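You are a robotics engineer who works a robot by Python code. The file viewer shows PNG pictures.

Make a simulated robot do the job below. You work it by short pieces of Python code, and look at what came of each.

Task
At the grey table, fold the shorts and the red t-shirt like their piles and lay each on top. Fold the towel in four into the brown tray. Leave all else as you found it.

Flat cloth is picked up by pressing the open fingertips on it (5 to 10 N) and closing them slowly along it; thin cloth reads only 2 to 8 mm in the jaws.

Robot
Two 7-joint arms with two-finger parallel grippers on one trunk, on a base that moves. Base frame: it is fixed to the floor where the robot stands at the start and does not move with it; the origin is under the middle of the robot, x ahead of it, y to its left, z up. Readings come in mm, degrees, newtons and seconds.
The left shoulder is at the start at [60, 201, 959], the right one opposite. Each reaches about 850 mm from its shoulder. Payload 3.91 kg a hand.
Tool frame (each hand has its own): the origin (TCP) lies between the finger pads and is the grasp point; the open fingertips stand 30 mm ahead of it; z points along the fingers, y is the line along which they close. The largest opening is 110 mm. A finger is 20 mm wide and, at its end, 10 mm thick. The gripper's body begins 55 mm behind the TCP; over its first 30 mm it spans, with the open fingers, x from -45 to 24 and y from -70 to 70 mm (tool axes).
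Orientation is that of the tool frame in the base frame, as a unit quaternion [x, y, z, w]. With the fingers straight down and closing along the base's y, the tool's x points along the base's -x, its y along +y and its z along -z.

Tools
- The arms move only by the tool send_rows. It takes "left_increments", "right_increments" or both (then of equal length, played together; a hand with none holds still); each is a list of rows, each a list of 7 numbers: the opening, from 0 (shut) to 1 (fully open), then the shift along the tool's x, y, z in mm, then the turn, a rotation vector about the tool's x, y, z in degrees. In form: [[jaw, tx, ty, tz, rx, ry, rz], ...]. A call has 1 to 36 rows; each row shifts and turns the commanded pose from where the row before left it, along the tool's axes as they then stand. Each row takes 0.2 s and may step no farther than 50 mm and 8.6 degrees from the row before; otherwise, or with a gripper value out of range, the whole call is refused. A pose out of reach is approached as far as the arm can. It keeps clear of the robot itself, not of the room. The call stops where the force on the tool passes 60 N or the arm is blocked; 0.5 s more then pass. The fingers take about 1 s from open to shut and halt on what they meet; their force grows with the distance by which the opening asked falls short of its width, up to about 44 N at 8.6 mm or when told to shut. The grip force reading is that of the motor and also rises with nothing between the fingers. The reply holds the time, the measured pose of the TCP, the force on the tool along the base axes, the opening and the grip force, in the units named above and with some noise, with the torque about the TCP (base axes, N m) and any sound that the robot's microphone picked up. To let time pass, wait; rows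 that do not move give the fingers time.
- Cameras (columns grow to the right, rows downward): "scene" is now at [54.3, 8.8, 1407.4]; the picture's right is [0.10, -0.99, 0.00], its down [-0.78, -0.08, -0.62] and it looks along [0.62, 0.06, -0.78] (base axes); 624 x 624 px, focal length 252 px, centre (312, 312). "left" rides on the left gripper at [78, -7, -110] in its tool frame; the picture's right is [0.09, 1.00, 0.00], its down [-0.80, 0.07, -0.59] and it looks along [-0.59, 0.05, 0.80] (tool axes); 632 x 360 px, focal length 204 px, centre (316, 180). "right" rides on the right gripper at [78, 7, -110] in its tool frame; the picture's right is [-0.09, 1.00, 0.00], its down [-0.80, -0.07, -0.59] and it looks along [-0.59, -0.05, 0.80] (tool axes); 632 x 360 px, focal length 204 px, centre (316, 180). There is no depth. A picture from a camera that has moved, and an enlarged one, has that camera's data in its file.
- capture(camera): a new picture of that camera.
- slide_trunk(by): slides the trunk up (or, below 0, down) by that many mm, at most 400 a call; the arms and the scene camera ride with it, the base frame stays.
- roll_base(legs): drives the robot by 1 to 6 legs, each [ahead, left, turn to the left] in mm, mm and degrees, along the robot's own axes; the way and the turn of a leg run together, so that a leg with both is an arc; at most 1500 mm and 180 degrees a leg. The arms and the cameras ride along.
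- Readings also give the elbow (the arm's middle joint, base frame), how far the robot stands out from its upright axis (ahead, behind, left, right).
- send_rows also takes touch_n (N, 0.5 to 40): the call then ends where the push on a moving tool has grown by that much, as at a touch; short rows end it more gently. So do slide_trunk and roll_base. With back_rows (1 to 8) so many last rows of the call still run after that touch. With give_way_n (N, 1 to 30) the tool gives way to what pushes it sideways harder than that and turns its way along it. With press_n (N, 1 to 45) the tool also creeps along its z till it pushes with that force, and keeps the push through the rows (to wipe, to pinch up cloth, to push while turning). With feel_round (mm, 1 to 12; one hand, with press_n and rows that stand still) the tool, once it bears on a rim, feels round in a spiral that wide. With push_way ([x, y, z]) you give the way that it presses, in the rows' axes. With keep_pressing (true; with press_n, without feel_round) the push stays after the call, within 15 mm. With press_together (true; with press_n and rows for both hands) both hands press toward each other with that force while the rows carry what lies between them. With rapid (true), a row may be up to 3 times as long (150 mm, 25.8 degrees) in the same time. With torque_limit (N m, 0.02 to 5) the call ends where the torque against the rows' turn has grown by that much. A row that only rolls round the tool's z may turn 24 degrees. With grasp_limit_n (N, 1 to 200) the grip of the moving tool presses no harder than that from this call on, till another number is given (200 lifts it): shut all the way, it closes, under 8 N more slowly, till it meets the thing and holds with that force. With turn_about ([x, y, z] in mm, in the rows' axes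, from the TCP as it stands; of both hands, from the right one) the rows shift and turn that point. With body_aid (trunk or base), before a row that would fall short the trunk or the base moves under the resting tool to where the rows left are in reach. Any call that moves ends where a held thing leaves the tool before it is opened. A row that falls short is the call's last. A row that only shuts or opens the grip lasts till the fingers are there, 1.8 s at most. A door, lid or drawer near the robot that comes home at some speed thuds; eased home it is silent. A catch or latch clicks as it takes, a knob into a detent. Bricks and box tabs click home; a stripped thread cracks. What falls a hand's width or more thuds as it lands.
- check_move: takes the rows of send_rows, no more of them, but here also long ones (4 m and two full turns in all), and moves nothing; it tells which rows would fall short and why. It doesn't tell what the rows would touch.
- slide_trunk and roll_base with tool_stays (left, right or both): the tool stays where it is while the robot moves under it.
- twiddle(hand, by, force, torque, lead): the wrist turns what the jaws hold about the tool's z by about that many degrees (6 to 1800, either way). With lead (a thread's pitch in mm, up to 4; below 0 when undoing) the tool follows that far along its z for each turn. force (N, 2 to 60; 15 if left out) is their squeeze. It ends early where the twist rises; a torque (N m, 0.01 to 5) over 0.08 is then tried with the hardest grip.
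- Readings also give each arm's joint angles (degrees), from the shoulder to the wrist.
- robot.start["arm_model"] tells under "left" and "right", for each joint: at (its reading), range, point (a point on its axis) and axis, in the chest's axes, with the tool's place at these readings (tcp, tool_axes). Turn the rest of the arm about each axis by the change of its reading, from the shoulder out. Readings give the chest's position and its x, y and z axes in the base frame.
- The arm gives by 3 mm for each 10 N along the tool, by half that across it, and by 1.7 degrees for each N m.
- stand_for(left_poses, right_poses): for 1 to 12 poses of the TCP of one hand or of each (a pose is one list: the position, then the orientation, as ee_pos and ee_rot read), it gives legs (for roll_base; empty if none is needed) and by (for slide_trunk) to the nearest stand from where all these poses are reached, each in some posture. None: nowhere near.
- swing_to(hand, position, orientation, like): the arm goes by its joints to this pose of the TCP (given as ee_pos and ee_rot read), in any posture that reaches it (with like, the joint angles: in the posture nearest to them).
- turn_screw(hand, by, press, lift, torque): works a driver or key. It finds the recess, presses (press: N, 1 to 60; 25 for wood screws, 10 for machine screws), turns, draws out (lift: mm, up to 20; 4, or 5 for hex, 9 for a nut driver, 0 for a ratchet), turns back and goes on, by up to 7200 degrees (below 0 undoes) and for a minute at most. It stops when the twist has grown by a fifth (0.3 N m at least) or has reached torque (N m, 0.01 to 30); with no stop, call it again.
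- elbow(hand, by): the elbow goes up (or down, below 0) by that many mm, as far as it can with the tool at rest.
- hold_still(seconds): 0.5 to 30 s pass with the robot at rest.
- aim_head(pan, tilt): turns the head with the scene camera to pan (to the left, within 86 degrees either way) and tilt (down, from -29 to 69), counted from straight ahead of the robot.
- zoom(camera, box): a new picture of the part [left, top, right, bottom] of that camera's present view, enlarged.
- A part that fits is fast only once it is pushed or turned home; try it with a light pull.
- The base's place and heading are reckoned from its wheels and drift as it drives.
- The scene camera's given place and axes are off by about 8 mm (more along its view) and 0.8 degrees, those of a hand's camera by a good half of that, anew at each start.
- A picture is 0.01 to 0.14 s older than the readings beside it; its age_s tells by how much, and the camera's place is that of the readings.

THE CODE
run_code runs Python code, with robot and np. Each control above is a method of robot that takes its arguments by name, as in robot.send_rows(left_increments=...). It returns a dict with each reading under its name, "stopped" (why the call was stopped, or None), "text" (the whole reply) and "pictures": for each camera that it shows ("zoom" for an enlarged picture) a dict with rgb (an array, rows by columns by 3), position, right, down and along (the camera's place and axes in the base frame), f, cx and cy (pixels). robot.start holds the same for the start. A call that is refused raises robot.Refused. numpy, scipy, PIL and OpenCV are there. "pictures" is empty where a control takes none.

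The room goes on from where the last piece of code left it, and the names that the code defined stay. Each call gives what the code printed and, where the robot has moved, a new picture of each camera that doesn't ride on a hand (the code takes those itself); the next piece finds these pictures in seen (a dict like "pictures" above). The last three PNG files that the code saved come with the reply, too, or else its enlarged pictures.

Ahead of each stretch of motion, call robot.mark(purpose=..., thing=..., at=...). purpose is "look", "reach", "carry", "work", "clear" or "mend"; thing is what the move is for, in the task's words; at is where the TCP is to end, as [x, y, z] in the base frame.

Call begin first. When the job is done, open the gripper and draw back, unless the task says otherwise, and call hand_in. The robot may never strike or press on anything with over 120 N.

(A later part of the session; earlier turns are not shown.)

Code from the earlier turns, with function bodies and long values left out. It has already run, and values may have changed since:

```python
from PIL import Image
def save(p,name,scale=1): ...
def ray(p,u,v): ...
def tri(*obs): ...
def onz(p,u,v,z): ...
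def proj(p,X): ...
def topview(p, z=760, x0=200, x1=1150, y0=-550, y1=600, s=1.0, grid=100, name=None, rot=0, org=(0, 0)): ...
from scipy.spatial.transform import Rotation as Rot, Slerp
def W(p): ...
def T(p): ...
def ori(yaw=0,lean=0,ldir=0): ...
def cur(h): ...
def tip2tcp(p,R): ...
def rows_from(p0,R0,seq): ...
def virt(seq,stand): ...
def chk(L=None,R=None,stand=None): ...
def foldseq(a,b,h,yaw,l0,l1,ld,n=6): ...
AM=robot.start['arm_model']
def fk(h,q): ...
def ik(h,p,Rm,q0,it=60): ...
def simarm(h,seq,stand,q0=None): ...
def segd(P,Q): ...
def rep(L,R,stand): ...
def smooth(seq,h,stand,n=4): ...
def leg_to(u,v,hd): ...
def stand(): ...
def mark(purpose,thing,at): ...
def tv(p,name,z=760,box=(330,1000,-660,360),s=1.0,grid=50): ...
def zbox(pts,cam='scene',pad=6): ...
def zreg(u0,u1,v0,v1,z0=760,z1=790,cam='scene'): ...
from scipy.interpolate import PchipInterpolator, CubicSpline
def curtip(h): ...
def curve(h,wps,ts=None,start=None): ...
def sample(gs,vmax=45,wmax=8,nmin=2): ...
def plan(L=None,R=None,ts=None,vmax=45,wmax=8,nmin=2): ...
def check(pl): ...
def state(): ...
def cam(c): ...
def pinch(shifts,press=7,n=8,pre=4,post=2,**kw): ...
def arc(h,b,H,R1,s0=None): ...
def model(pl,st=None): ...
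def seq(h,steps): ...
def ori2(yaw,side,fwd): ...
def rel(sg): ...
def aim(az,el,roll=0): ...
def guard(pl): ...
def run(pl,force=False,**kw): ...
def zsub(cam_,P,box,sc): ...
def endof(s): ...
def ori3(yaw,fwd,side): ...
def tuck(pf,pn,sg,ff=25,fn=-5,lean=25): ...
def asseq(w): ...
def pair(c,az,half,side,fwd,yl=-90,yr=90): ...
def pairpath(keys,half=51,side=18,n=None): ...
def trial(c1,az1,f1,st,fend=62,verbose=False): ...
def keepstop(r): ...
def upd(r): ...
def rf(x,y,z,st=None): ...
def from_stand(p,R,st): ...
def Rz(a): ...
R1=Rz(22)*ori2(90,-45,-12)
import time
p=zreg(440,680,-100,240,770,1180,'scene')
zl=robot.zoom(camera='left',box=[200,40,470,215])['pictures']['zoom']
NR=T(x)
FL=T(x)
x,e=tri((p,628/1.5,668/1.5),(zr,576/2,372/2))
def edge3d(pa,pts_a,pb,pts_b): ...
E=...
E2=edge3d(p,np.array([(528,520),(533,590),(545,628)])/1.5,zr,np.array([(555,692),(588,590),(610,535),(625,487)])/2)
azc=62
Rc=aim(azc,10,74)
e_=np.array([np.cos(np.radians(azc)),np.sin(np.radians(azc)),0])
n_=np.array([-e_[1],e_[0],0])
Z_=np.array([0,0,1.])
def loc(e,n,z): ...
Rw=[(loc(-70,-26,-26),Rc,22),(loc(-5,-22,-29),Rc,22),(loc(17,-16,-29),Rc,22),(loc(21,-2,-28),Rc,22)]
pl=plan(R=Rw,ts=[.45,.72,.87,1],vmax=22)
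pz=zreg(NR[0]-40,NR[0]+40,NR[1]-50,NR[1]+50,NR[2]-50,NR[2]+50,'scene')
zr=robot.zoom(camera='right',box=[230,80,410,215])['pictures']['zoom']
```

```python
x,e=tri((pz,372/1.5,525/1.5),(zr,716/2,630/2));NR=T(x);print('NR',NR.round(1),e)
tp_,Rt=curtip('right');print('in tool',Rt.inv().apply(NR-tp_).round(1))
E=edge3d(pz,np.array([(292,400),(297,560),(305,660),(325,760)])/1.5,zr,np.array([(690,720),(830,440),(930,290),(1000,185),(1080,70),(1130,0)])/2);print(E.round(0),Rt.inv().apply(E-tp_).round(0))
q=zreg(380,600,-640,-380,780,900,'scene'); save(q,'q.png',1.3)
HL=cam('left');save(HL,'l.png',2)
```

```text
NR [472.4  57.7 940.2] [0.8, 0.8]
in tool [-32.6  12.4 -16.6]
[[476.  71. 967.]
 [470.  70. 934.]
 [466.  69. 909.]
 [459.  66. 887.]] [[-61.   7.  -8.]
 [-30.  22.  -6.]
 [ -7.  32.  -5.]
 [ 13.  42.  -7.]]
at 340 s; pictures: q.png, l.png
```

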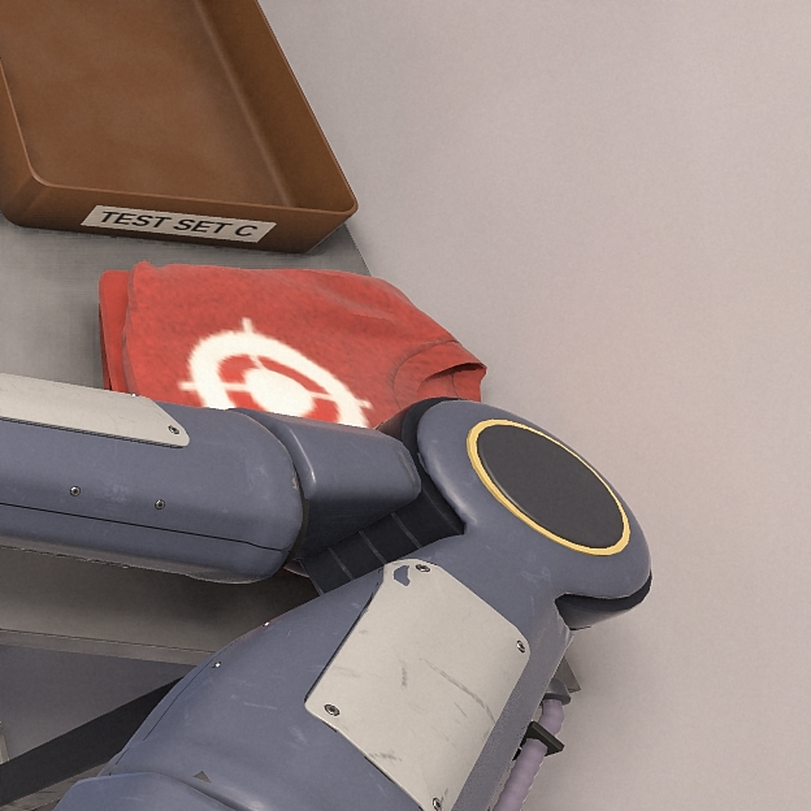

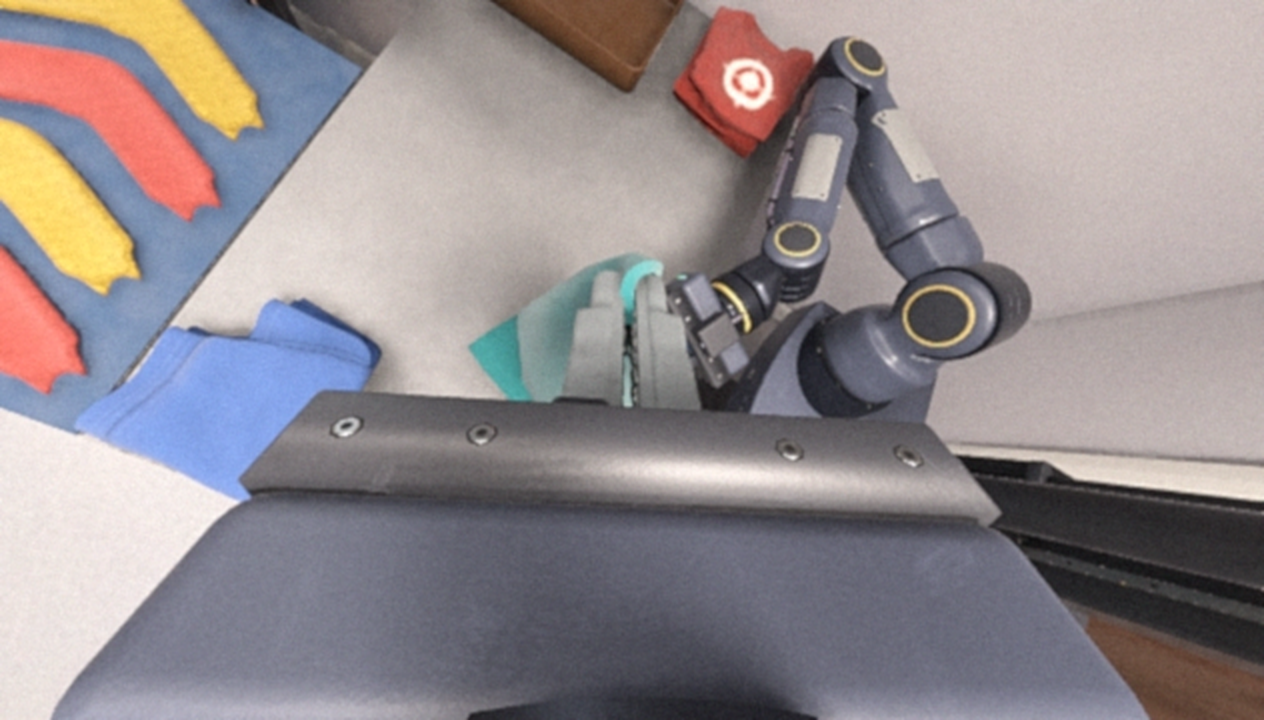

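```python
_guard0=guard
def guard(pl):
    for h,s in pl.items():
        e=max(x[1] for x in simarm(h,s,stand()))
        if e>6: raise RuntimeError(f'{h}: model cannot follow ({e:.0f})')
    _guard0(pl)
r=upd(robot.elbow(hand='right',by=90));state()
ux,uy,uz=Rt.apply([1,0,0]),Rt.apply([0,1,0]),Rt.apply([0,0,1])
s=seq('right',[(-ux*2,None,30),(-ux*6,None,34),(-ux*8,None,34),(-ux*7,None,34),(-ux*3,None,34)])
run({'right':s});time.sleep(.4)
pz=zreg(NR[0]-40,NR[0]+40,NR[1]-50,NR[1]+50,NR[2]-50,NR[2]+50,'scene');save(pz,'z.png',1.5)
zr=robot.zoom(camera='right',box=[230,80,410,215])['pictures']['zoom'];save(zr,'zr.png',2)
```

```text
left tip [ 559.9   65.2 1167. ] dir [0.12, -0.71, -0.69] w 2.6 gf 43.4 F [ 0.5 -0.5  0.1] elbow [ 256.1  354.1 1242. ] q [30.4, 18.8, 62.0, 72.9, 2.3, 79.1, 143.2]
right tip [496.7  57.8 909.5] dir [0.46, 0.87, -0.17] w 22.6 gf 0.0 F [0.  0.9 1.9] elbow [ 392.3 -455.6  994. ] q [43.6, 70.1, 69.8, 138.3, 5.2, -29.1, -107.3]
t 341.3 stand [101.6, -10.9, -0.1, 1.6]
["right joints allow a turn about the tool's z of: [340.0, -150.0]", 'stops so far: 2']
left tip [ 559.9   65.2 1167. ] dir [0.12, -0.71, -0.69] w 2.6 gf 43.8 F [ 0.5 -0.5 -0.1] elbow [ 256.1  354.1 1242. ] q [30.4, 18.8, 62.0, 72.9, 2.3, 79.1, 143.2]
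right tip [492.2  64.7 934.1] dir [0.47, 0.87, -0.17] w 34.5 gf 0.1 F [0.  0.9 1.8] elbow [ 394.6 -446.9 1025. ] q [40.8, 65.1, 73.2, 138.7, 9.8, -30.2, -104.6]
t 342.8 stand [101.6, -10.9, -0.1, 1.6]
at 344 s; pictures: scene, z.png, zr.png
```

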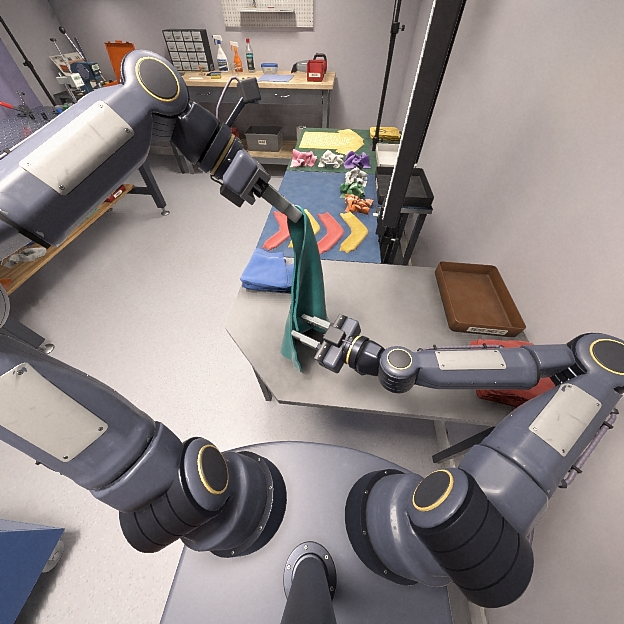

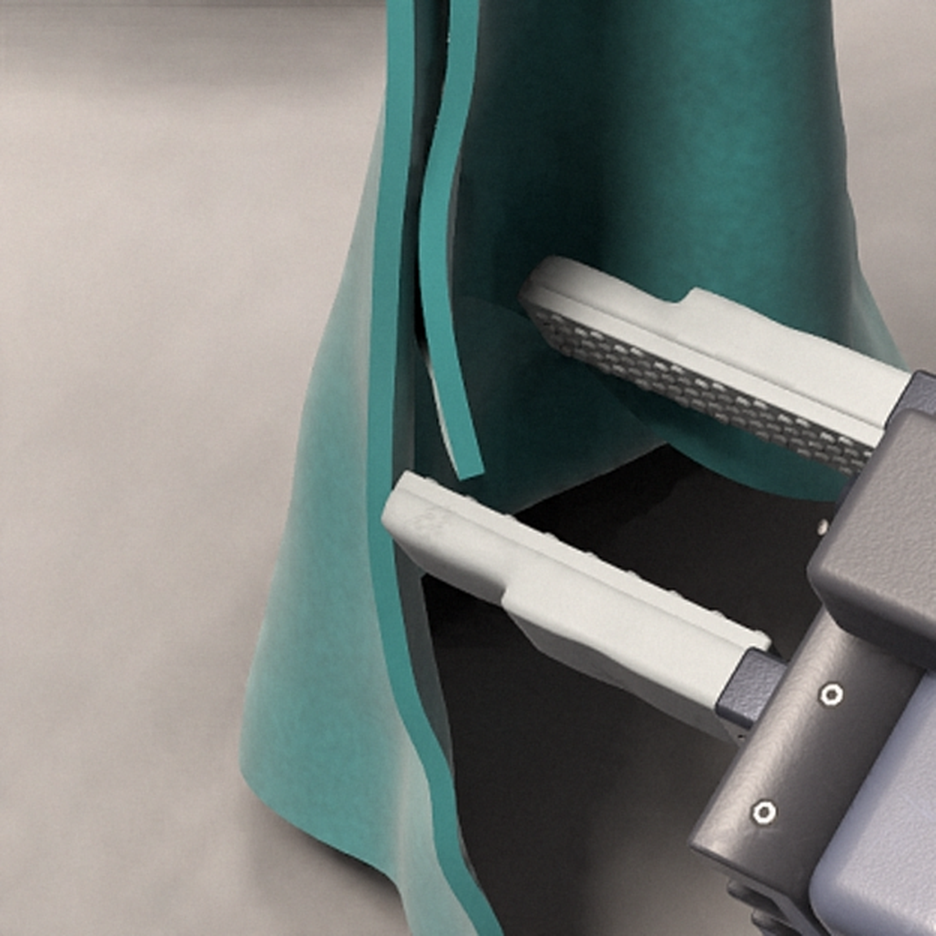

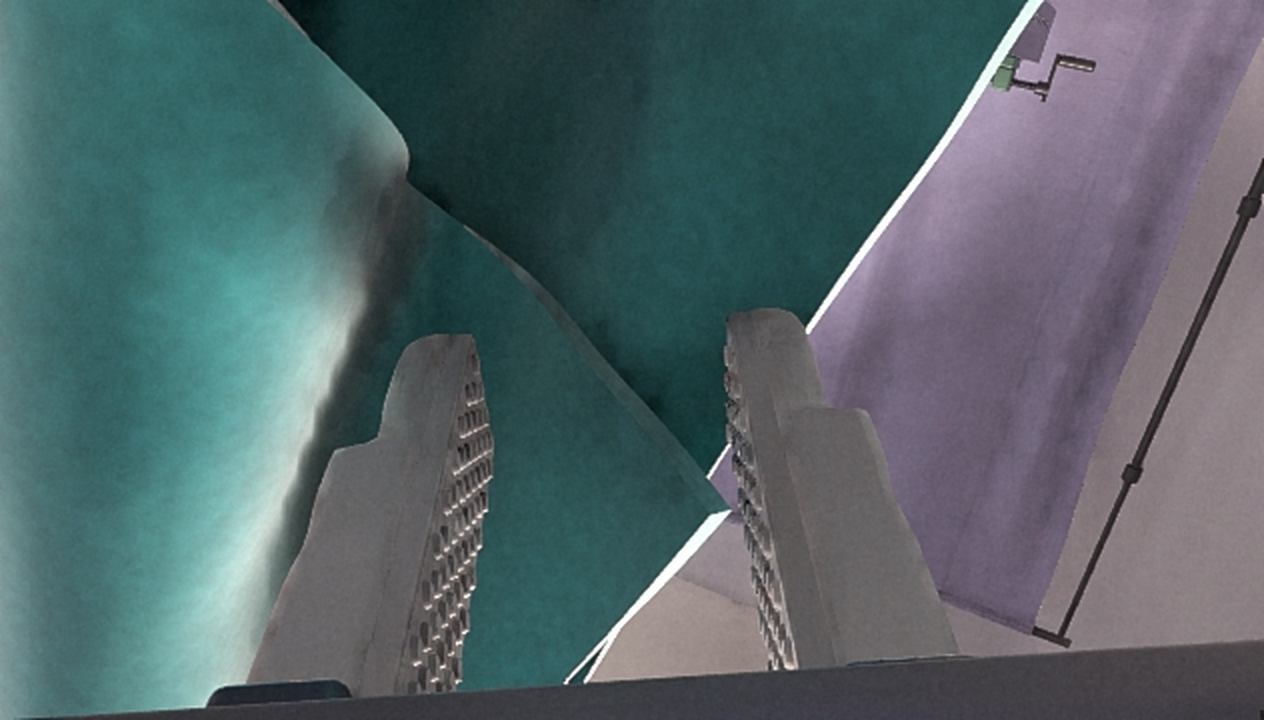

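```python
x,e=tri((pz,471/1.5,477/1.5),(zr,718/2,513/2));tp_,Rt=curtip('right');print('NR in tool',Rt.inv().apply(T(x)-tp_).round(1),e)
s=seq('right',[(-ux*2,None,26),(-ux*3+uz*1,None,20),(-ux*3+uz*3,None,14),(-ux*2+uz*3,None,14),((0,0,0),None,0),((0,0,0),None,0)])
run({'right':s},force=True)
pz=zreg(NR[0]-40,NR[0]+40,NR[1]-50,NR[1]+50,NR[2]-50,NR[2]+50,'scene');save(pz,'z.png',1.5)
```

```text
NR in tool [-12.8  15.2 -13.6] [0.5, 0.5]
["right joints allow a turn about the tool's z of: [340.0, -150.0]", 'stops so far: 2']
left tip [ 559.9   65.3 1167. ] dir [0.12, -0.71, -0.69] w 2.6 gf 44.6 F [ 0.7 -0.6 -0.2] elbow [ 256.1  354.1 1242. ] q [30.4, 18.8, 62.0, 72.9, 2.3, 79.1, 143.2]
right tip [493.6  73.6 942.8] dir [0.46, 0.87, -0.17] w 2.3 gf 43.6 F [0.1 0.8 1.3] elbow [ 400.5 -437.4 1037. ] q [38.2, 63.6, 73.7, 137.7, 11.7, -30.8, -103.5]
t 345.7 stand [101.6, -10.9, -0.1, 1.6]
at 346 s; pictures: scene, z.png
```

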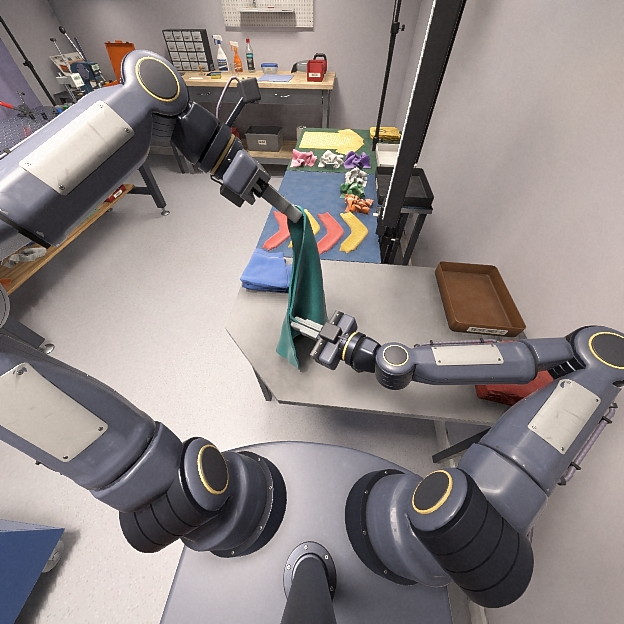

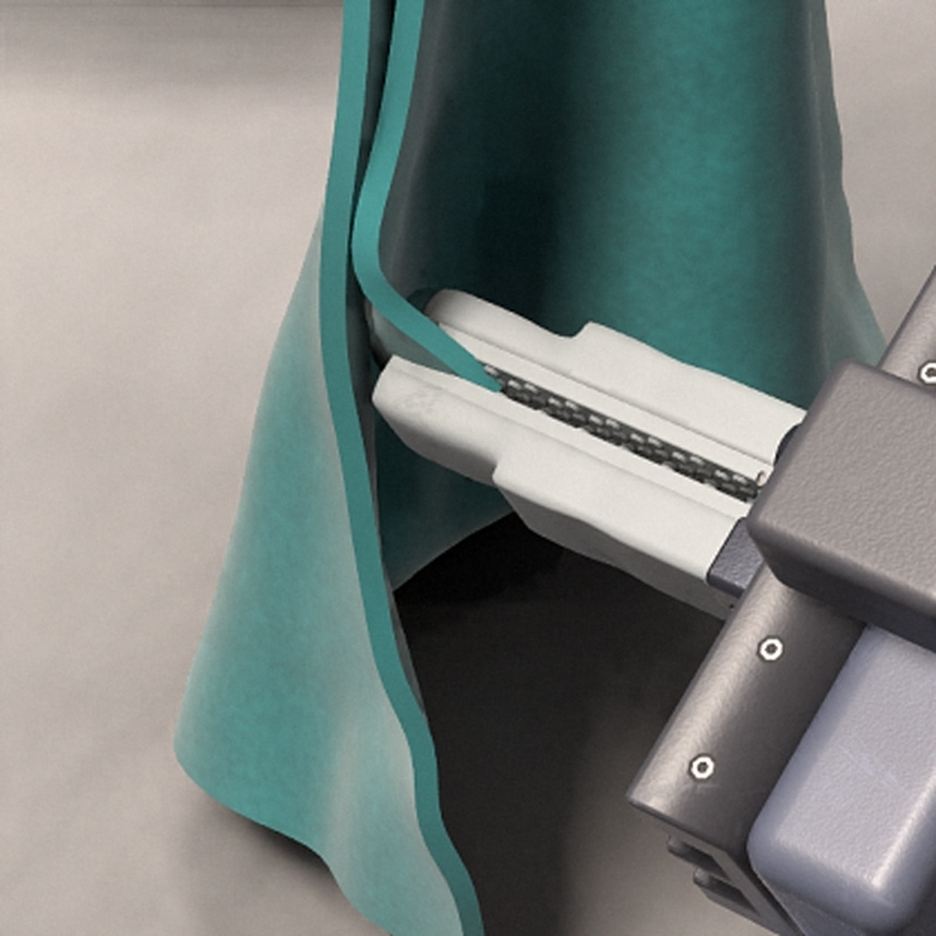

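```python
tl,Rl=curtip('left');tr,Rr=curtip('right')
RLh=ori2(90,-42,40);RRh=ori2(90,28,40)
cL=np.array([462,58,1165.]);cR=np.array([462,-176,1165.])
slL=Slerp([0,1],Rot.concatenate([Rl,RLh]));slR=Slerp([0,1],Rot.concatenate([Rr,RRh]))
print(np.degrees((Rl.inv()*RLh).magnitude()),np.degrees((Rr.inv()*RRh).magnitude()))
d0=tr-tl;d1=cR-cL
def dvec(s):
    a=d0/np.linalg.norm(d0);b=d1/np.linalg.norm(d1);om=np.arccos(a@b)
    return (np.sin((1-s)*om)*a+np.sin(s*om)*b)/np.sin(om)*(234-8*np.sin(np.pi*s))
def pLs(s): return tl+(cL-tl)*s+[0,25*np.sin(np.pi*s),0]
gl=lambda s:(tip2tcp(pLs(s),slL(s)),slL(s),0.)
gr=lambda s:(tip2tcp(pLs(s)+dvec(s),slR(s)),slR(s),0.)
pl=plan(L=gl,R=gr,vmax=28,wmax=6)
print(len(pl['left']),check(pl));o=model(pl)
for x,y in list(zip(o['left'],o['right']))[::2]: print(x[0].round(0),y[0].round(0),y[2][1].round(0))
```

```text
56.304841859793214 50.84382268326378
14 every row is in reach
left ikerr 0 min elbow v 193 min wrist v 215 q end [ 41.1 -28.3  40.5 106.7  47.4  67.2  61.3]
right ikerr 2 min elbow v -488 min wrist v -288 q end [ 90.2  34.3 146.  102.5 -40.   75.4 -51.9]
[ 33.  18.  63.  74.   3.  79. 140.] [  40.   60.   74.  138.   14.  -28. -104.] [ 382. -448. 1057.]
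[ 43.  10.  67.  80.   9.  75. 127.] [  54.   41.   83.  141.   21.  -15. -103.] [ 290. -468. 1139.]
[ 56.  -1.  68.  86.  22.  74. 108.] [  82.   25.  105.  139.   25.    4. -102.] [ 179. -449. 1201.]
[ 56. -12.  58.  91.  34.  75.  91.] [120.  21. 139. 134.  17.  22. -94.] [  99. -419. 1221.]
[ 51. -18.  50.  96.  40.  73.  80.] [120.  28. 146. 126.  -9.  37. -72.] [  80. -443. 1195.]
[ 47. -23.  45. 101.  43.  71.  71.] [107.  33. 146. 116. -27.  54. -58.] [ 104. -476. 1165.]
[ 42. -27.  41. 106.  47.  68.  63.] [ 94.  35. 146. 105. -38.  72. -53.] [ 147. -488. 1156.]
at 346 s; pictures: scene
```

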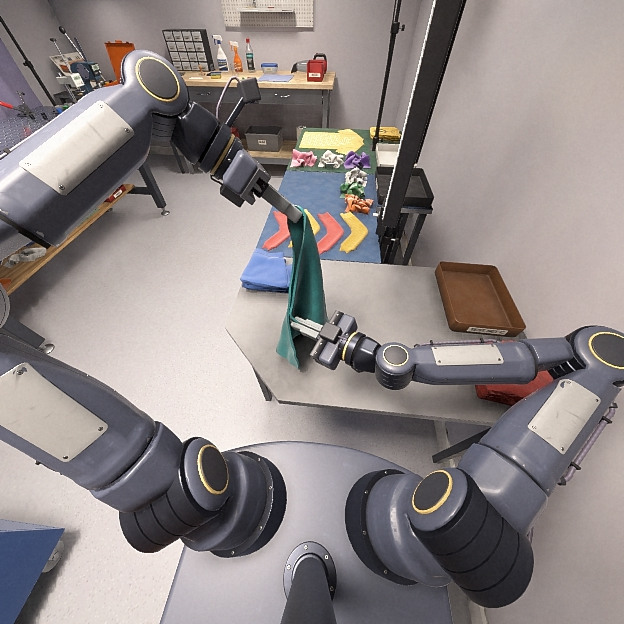

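```python
def spread(u,vc,fwd,z=1165,bulge=40):
    RLh=ori2(90,-42,fwd);RRh=ori2(90,28,fwd)
    cL=np.array([u,vc+117,z*1.]);cR=np.array([u,vc-117,z*1.])
    slL=Slerp([0,1],Rot.concatenate([Rl,RLh]));slR=Slerp([0,1],Rot.concatenate([Rr,RRh]))
    d0=tr-tl;d1=cR-cL
    def dvec(s):
        a=d0/np.linalg.norm(d0);b=d1/np.linalg.norm(d1);om=np.arccos(a@b)
        return (np.sin((1-s)*om)*a+np.sin(s*om)*b)/np.sin(om)*(234-8*np.sin(np.pi*s))
    pLs=lambda s: tl+(cL-tl)*s+[bulge*np.sin(np.pi*s),20*np.sin(np.pi*s),0]
    return plan(L=lambda s:(tip2tcp(pLs(s),slL(s)),slL(s),0.),R=lambda s:(tip2tcp(pLs(s)+dvec(s),slR(s)),slR(s),0.),vmax=28,wmax=6)
for u,fwd,b in((560,35,50),(540,30,70),(600,40,40)):
    pl=spread(u,-55,fwd,bulge=b);print(u,len(pl['left']),check(pl));o=model(pl)
    for y in o['right'][::3]: print('   ',y[0].round(0),y[2][1].round(0))
```

```text
560 15 every row is in reach
left ikerr 0 min elbow v 326 min wrist v 219 q end [67.1  3.9 88.2 90.1 12.6 56.6 87.4]
right ikerr 0 min elbow v -461 min wrist v -284 q end [101.2   7.5 122.   86.6  -6.   64.6 -84.5]
    [  40.   60.   74.  136.   13.  -26. -104.] [ 384. -448. 1054.]
    [  51.   38.   75.  129.   21.   -2. -105.] [ 291. -456. 1155.]
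    [  60.   19.   77.  119.   21.   21. -103.] [ 215. -414. 1227.]
    [  81.    3.   89.  107.   25.   42. -106.] [ 162. -347. 1271.]
    [100.   8. 118.  94.  -0.  56. -87.] [ 150. -373. 1258.]
540 15 every row is in reach
left ikerr 0 min elbow v 280 min wrist v 219 q end [66.8 -5.1 79.  89.6 25.7 64.5 81.9]
right ikerr 0 min elbow v -459 min wrist v -285 q end [  67.1  -13.1   64.8   85.3   23.    74.  -103.8]
    [  40.   60.   74.  136.   14.  -26. -104.] [ 385. -447. 1054.]
    [  49.   38.   73.  127.   21.   -0. -105.] [ 297. -452. 1156.]
    [  54.   20.   70.  115.   21.   24. -101.] [ 226. -408. 1229.]
    [  62.    5.   71.  104.   20.   45. -100.] [ 173. -353. 1268.]
    [  67.  -10.   67.   92.   25.   66. -105.] [ 137. -278. 1291.]
600 15 every row is in reach
left ikerr 0 min elbow v 353 min wrist v 219 q end [49.  14.4 78.5 87.  -3.4 51.2 93.8]
right ikerr 0 min elbow v -462 min wrist v -284 q end [ 68.5   2.5  82.4  84.7   2.3  58.1 -94.5]
    [  40.   60.   74.  136.   13.  -27. -104.] [ 385. -447. 1054.]
    [  51.   39.   75.  129.   20.   -4. -106.] [ 294. -458. 1150.]
    [  59.   21.   76.  119.   20.   18. -104.] [ 223. -420. 1220.]
    [  67.    9.   79.  107.   18.   36. -103.] [ 179. -371. 1258.]
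    [  72.   -0.   80.   93.   15.   52. -102.] [ 159. -328. 1278.]
at 346 s; pictures: scene
```

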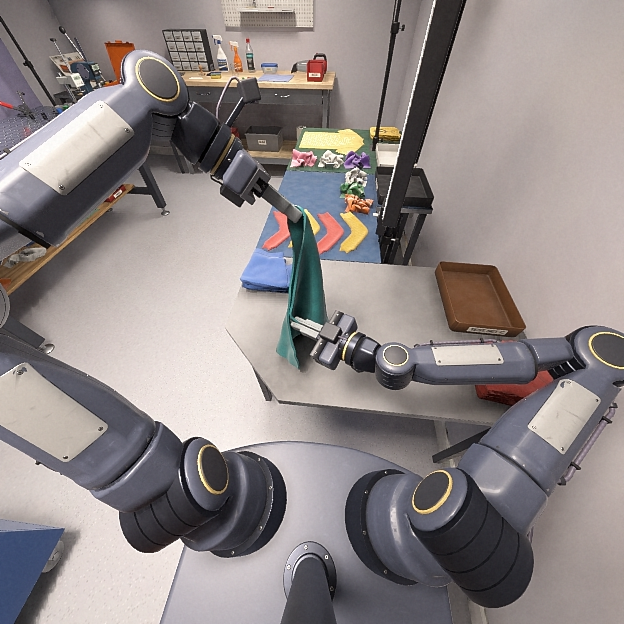

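```python
pl=spread(530,-55,28,bulge=60);o=model(pl)
mark('work','towel',(530,-55,1190))
run(pl);time.sleep(1.0)
p=zreg(440,680,-220,120,760,1180,'scene'); save(p,'z.png',1.5)
HL=cam('left');HR=cam('right')
Image.fromarray(np.vstack([HL['rgb'],HR['rgb']])).resize((948,1080)).save('h.png')
```

```text
left ikerr 0 min elbow v 265 min wrist v 219 q end [65.8 -8.  75.3 89.8 29.2 67.7 81. ]
right ikerr 0 min elbow v -460 min wrist v -285 q end [  74.6  -18.8   65.1   85.1   30.4   79.3 -108.4]
["left joints allow a turn about the tool's z of: [260.0, -110.0]", "right joints allow a turn about the tool's z of: [300.0, -70.0]", 'stops so far: 2']
left tip [ 529.3   61.6 1165.5] dir [0.35, -0.67, -0.66] w 2.6 gf 43.1 F [ 0.9 -0.4  0.1] elbow [ 139.   265.7 1289. ] q [62.2, -8.5, 72.2, 90.2, 29.4, 67.5, 81.4]
right tip [ 529.9 -171.5 1165.3] dir [0.42, 0.47, -0.78] w 2.3 gf 44.0 F [0.2 0.2 0.4] elbow [ 128.4 -223.9 1296. ] q [72.0, -18.5, 62.7, 85.3, 29.6, 79.3, -108.0]
t 349.2 stand [101.6, -10.9, -0.1, 1.0]
at 353 s; pictures: scene, z.png, h.png
```

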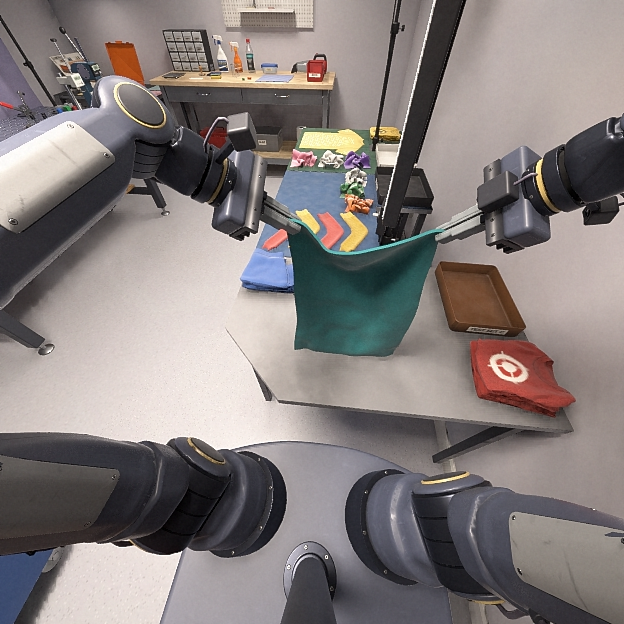

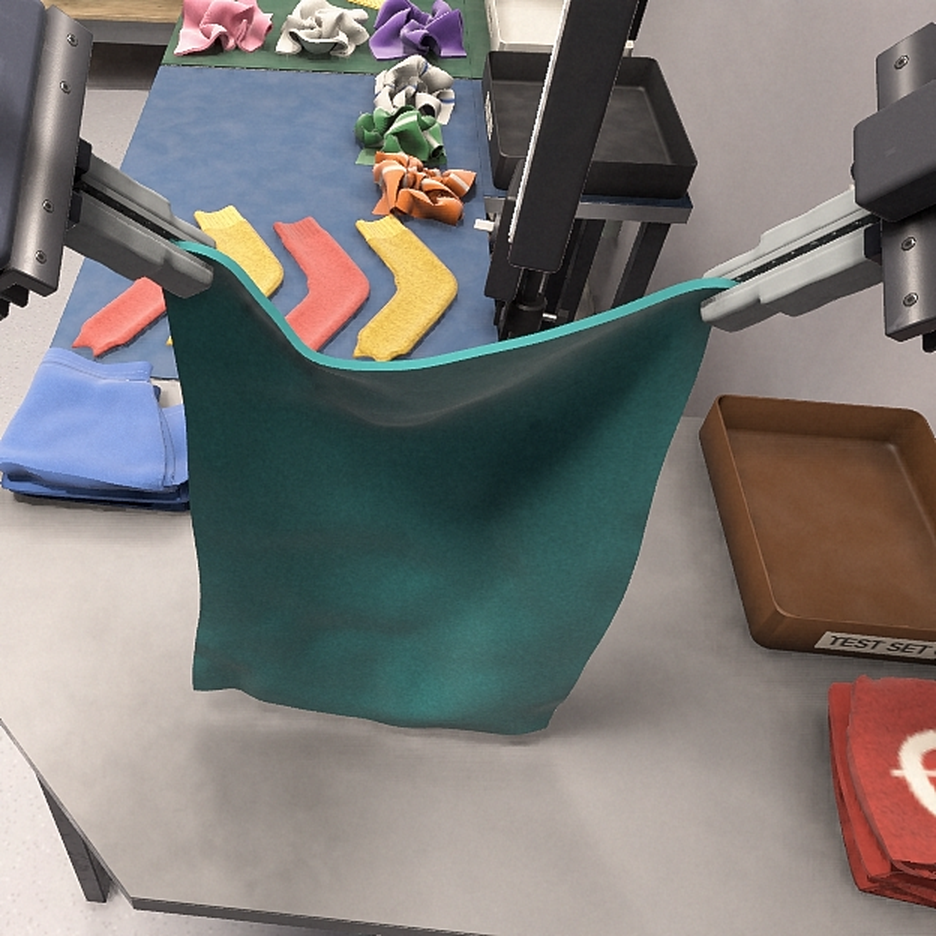

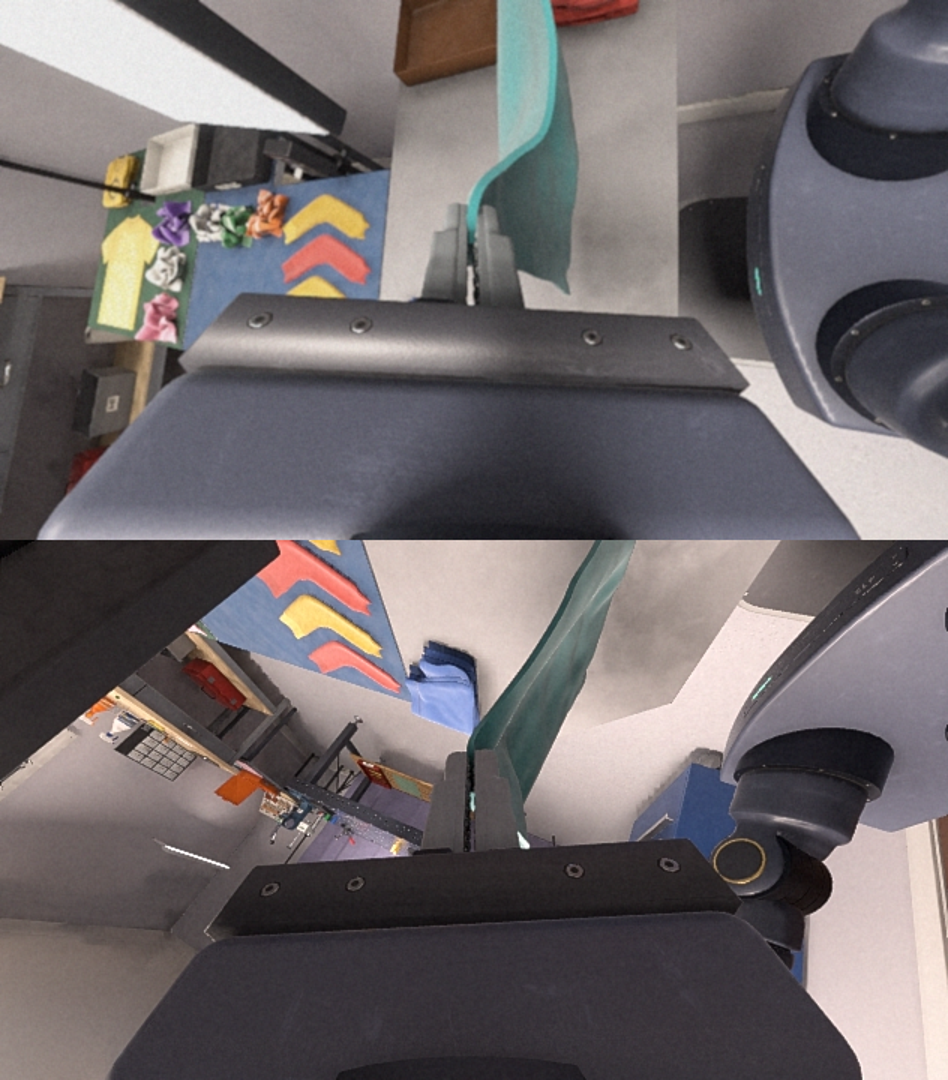

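```python
x,e=tri((p,193/1.5,689/1.5),(HL,569/1.5,292/1.5),(HR,587/1.5,(670-540)/1.5));print('FL',T(x).round(0),e)
q=zreg(480,620,-230,-60,760,830,'scene');save(q,'q.png',1.5)
zl=robot.zoom(camera='left',box=[280,0,460,215])['pictures']['zoom'];save(zl,'zl.png',2)
print([T(onz(p,a/1.5,b/1.5,760)).round(0) for a,b in((515,740),(550,730),(400,725))])
```

```text
FL [532.  78. 778.] [11.1, 4.3, 8.6]
[array([ 529., -172.,  760.]), array([ 541., -200.,  760.]), array([534., -81., 760.])]
at 353 s; pictures: q.png, zl.png
```

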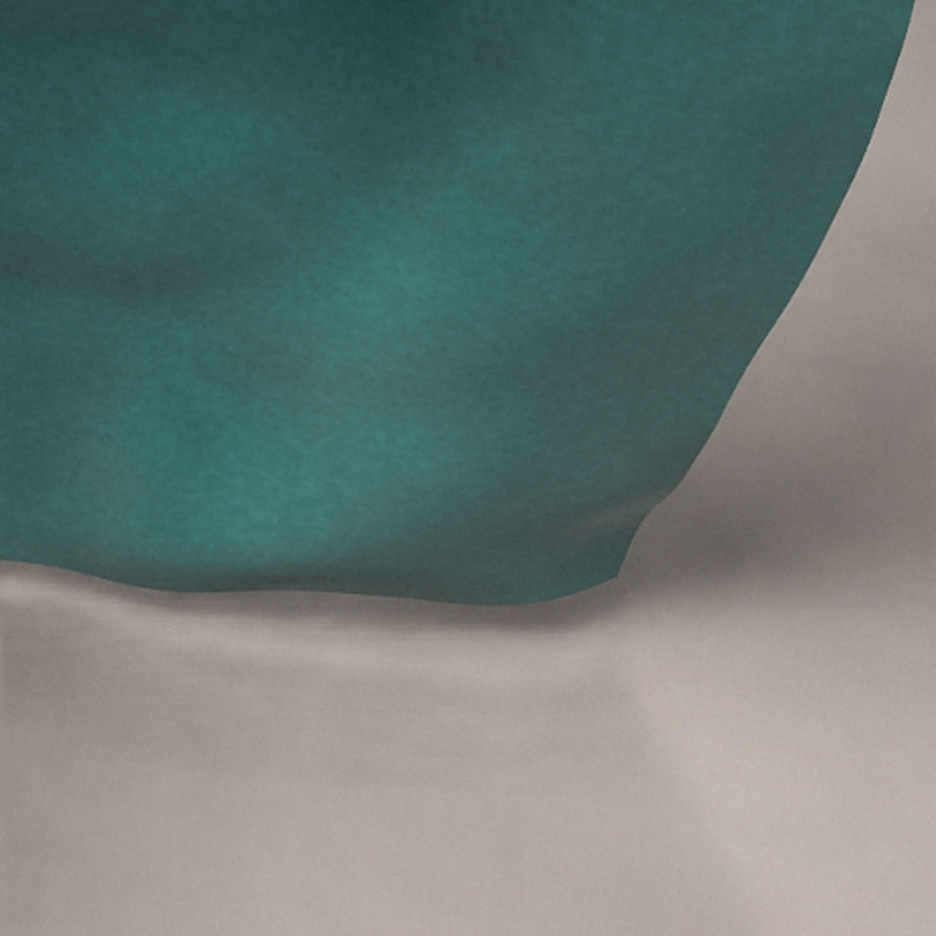

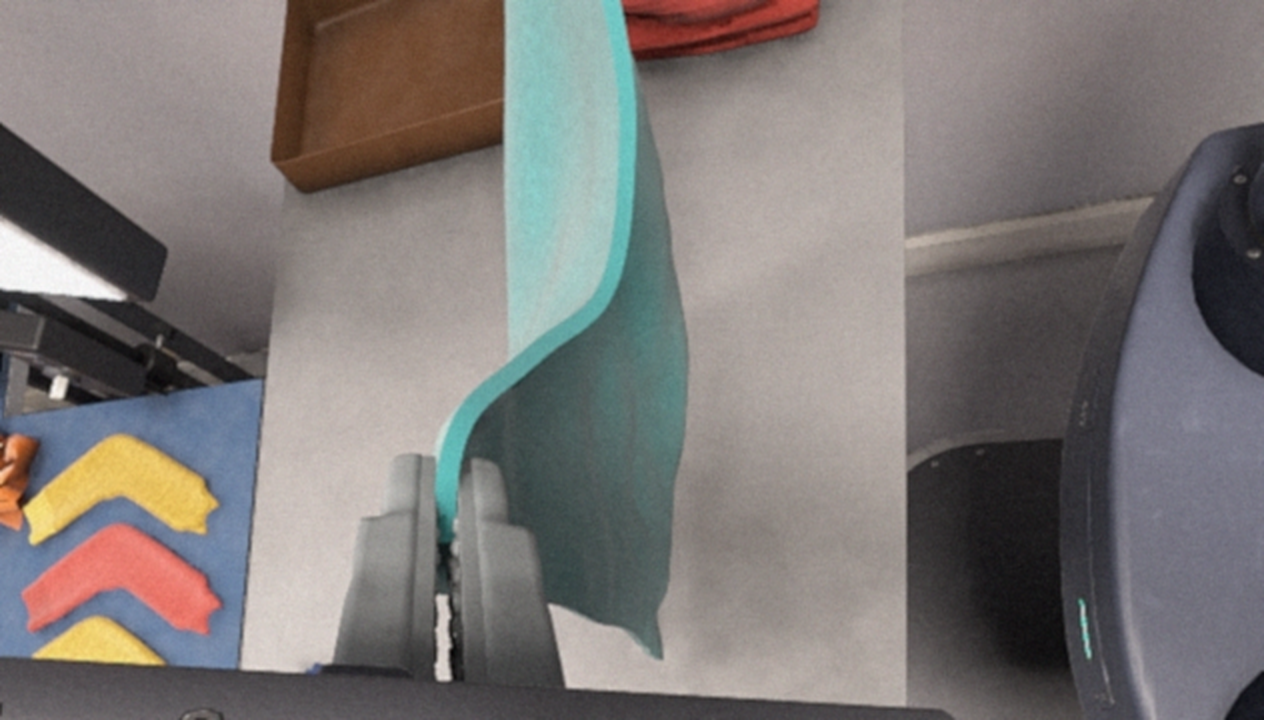

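```python
def hold(keys,sl=-42,sr=28):
    """keys: (t,u,vc,z,fwd,half)"""
    ts=np.array([k[0] for k in keys],float);f=PchipInterpolator(ts,np.array([k[1:] for k in keys],float))
    def mk(sg,side):
        def g(s):
            u,vc,z,fw,hf=f(ts[0]+np.clip(s,0,1)*(ts[-1]-ts[0]));R=ori2(90,side,fw)
            return tip2tcp(np.array([u,vc+sg*hf,z]),R),R,0.
        return g
    return mk(1,sl),mk(-1,sr)
keys=[(0,529.6,-55,1165.4,28,116.6),(.2,462,-55,1163,32,121),(.36,510,-55,1143,28,122),(.56,580,-55,1112,20,122),(.75,635,-55,1055,14,122),(1,690,-55,975,8,122)]
gl,gr=hold(keys);pl=plan(L=gl,R=gr,vmax=24,wmax=6);print(len(pl['left']),check(pl));o=model(pl)
for x,y in list(zip(o['left'],o['right']))[::3]: print(x[0].round(0),y[0].round(0),y[2][1].round(0))
guard(pl)
```

```text
17 every row is in reach
left ikerr 0 min elbow v 198 min wrist v 219 q end [ 24.   47.1  54.3  67.7 -18.2  67.8 106.3]
right ikerr 143 min elbow v -272 min wrist v -287 q end [ 128.   -59.2   90.    68.5   71.7   99.4 -125.7]
[ 59. -12.  65.  92.  34.  69.  77.] [  69.  -20.   58.   87.   31.   79. -110.] [ 116. -218. 1295.]
[ 50. -23.  48. 101.  43.  73.  68.] [  59.  -28.   43.   96.   36.   81. -117.] [  77. -187. 1287.]
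[62.  5. 82. 92. 12. 62. 92.] [  78.  -12.   73.   87.   23.   75. -104.] [ 143. -259. 1294.]
[ 36.  25.  67.  82.  -8.  65. 107.] [ 124.  -22.  109.   77.   33.   81. -109.] [ 231. -220. 1290.]
[ 29.  36.  60.  76. -14.  66. 108.] [ 128.  -47.   91.   72.   61.   96. -123.] [ 312. -109. 1243.]
[ 24.  46.  55.  69. -18.  68. 107.] [ 128.  -58.   90.   69.   71.   99. -125.] [ 336.  -63. 1207.]
Traceback (most recent call last):
  File "code130", line 13, in <module>
    guard(pl)
    ~~~~~^^^^
  File "code124", line 5, in guard
    if e>6: raise RuntimeError(f'{h}: model cannot follow ({e:.0f})')
            ^^^^^^^^^^^^^^^^^^^^^^^^^^^^^^^^^^^^^^^^^^^^^^^^^^^^^^^^^
RuntimeError: right: model cannot follow (143)
at 353 s; pictures: scene
```

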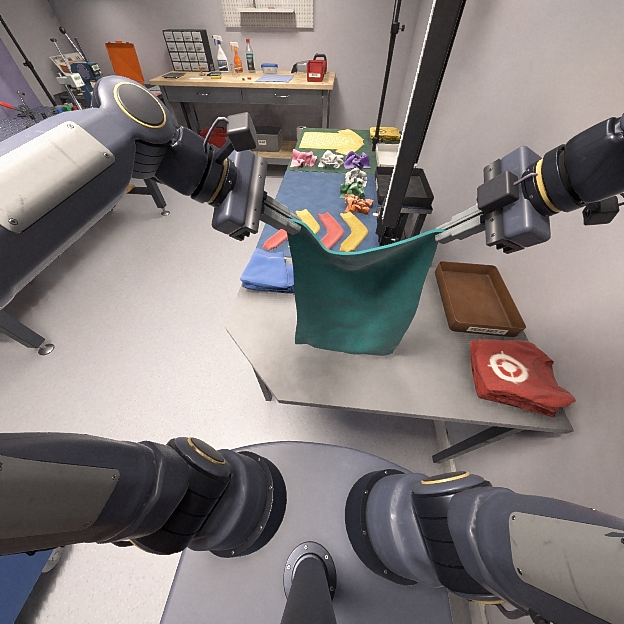

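```python
_ik0=ik
def ik(h,p,Rm,q0,it=60):
    rg=np.array(AM[h]['range']);mid=rg.mean(1);hw=(rg[:,1]-rg[:,0])/2
    cost=lambda o:np.sum(((o[0]-mid)/hw)**6)+o[1]*0.5+2e-5*np.sum((o[0]-q0)**2)
    o=_ik0(h,p,Rm,q0,it);best=o
    x,R,pts,axs=fk(h,o[0]);J=np.vstack([np.cross(axs,x-pts).T,200*axs.T]);nv=np.linalg.svd(J)[2][-1];nv=nv/np.abs(nv).max()
    for a in(-12,-5,5,12):
        c=_ik0(h,p,Rm,np.clip(o[0]+a*nv,rg[:,0]+1,rg[:,1]-1),it)
        if cost(c)<cost(best): best=c
    return best
o=model(pl)
for x,y in list(zip(o['left'],o['right']))[::2]: print(x[0].round(0),y[0].round(0),y[2][1].round(0))
guard(pl)
```

```text
left ikerr 0 min elbow v 234 min wrist v 219 q end [ 2.7 37.7 10.9 67.6 16.  67.5 86.3]
right ikerr 0 min elbow v -365 min wrist v -287 q end [ 14.8  37.2  28.8  63.5 -10.2  74.8 -83.7]
[ 53. -10.  62.  92.  31.  68.  80.] [  63.  -18.   57.   87.   28.   78. -107.] [ 113. -236. 1294.]
[ 37. -20.  42. 100.  37.  70.  74.] [  38.  -22.   34.   95.   25.   76. -106.] [  58. -247. 1280.]
[ 30. -11.  40.  98.  29.  65.  79.] [  30.  -14.   32.   94.   17.   72. -100.] [  88. -287. 1282.]
[18.  1. 34. 92. 19. 63. 87.] [ 14.  -2.  23.  87.   7.  72. -92.] [ 146. -326. 1278.]
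[ 8. 11. 24. 85. 15. 65. 90.] [ 13.   8.  24.  80.   3.  74. -88.] [ 205. -337. 1271.]
[ 1. 18. 13. 80. 17. 66. 88.] [ 19.  17.  33.  75.  -4.  74. -84.] [ 254. -354. 1252.]
[ 1. 25. 12. 76. 17. 67. 88.] [ 17.  25.  32.  71.  -7.  74. -83.] [ 295. -357. 1234.]
[ 2. 33. 11. 71. 16. 67. 87.] [ 15.  32.  30.  67.  -9.  75. -83.] [ 332. -356. 1212.]
[ 3. 38. 11. 68. 16. 67. 86.] [ 15.  37.  29.  64. -10.  75. -84.] [ 357. -355. 1195.]
at 353 s; pictures: none, as the robot has not moved
```

```python
mark('work','towel',(690,-55,1000))
run(pl);time.sleep(.5)
p=zreg(460,760,-220,120,760,980,'scene'); save(p,'z.png',1.5)
tv(p,'t.png',765,box=(440,800,-240,120),s=2.4,grid=20)
HL=cam('left');HR=cam('right')
Image.fromarray(np.vstack([HL['rgb'],HR['rgb']])).resize((948,1080)).save('h.png')
```

```text
["left joints allow a turn about the tool's z of: [300.0, -80.0]", "right joints allow a turn about the tool's z of: [270.0, -110.0]", 'stops so far: 2']
left tip [690.9  67.6 974.7] dir [0.11, -0.67, -0.73] w 2.6 gf 44.0 F [ 0.3 -0.4  0.3] elbow [ 383.6  364.5 1148. ] q [23.5, 45.7, 52.8, 68.9, -16.4, 66.6, 105.3]
right tip [ 690.7 -176.1  974.2] dir [0.12, 0.47, -0.88] w 2.3 gf 44.1 F [0.3 0.5 0.6] elbow [ 361.1 -375.9 1176. ] q [22.2, 39.6, 43.2, 64.3, -19.9, 76.4, -78.5]
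t 358.0 stand [101.6, -10.9, -0.1, 0.7]
at 359 s; pictures: scene, z.png, t.png, h.png
```

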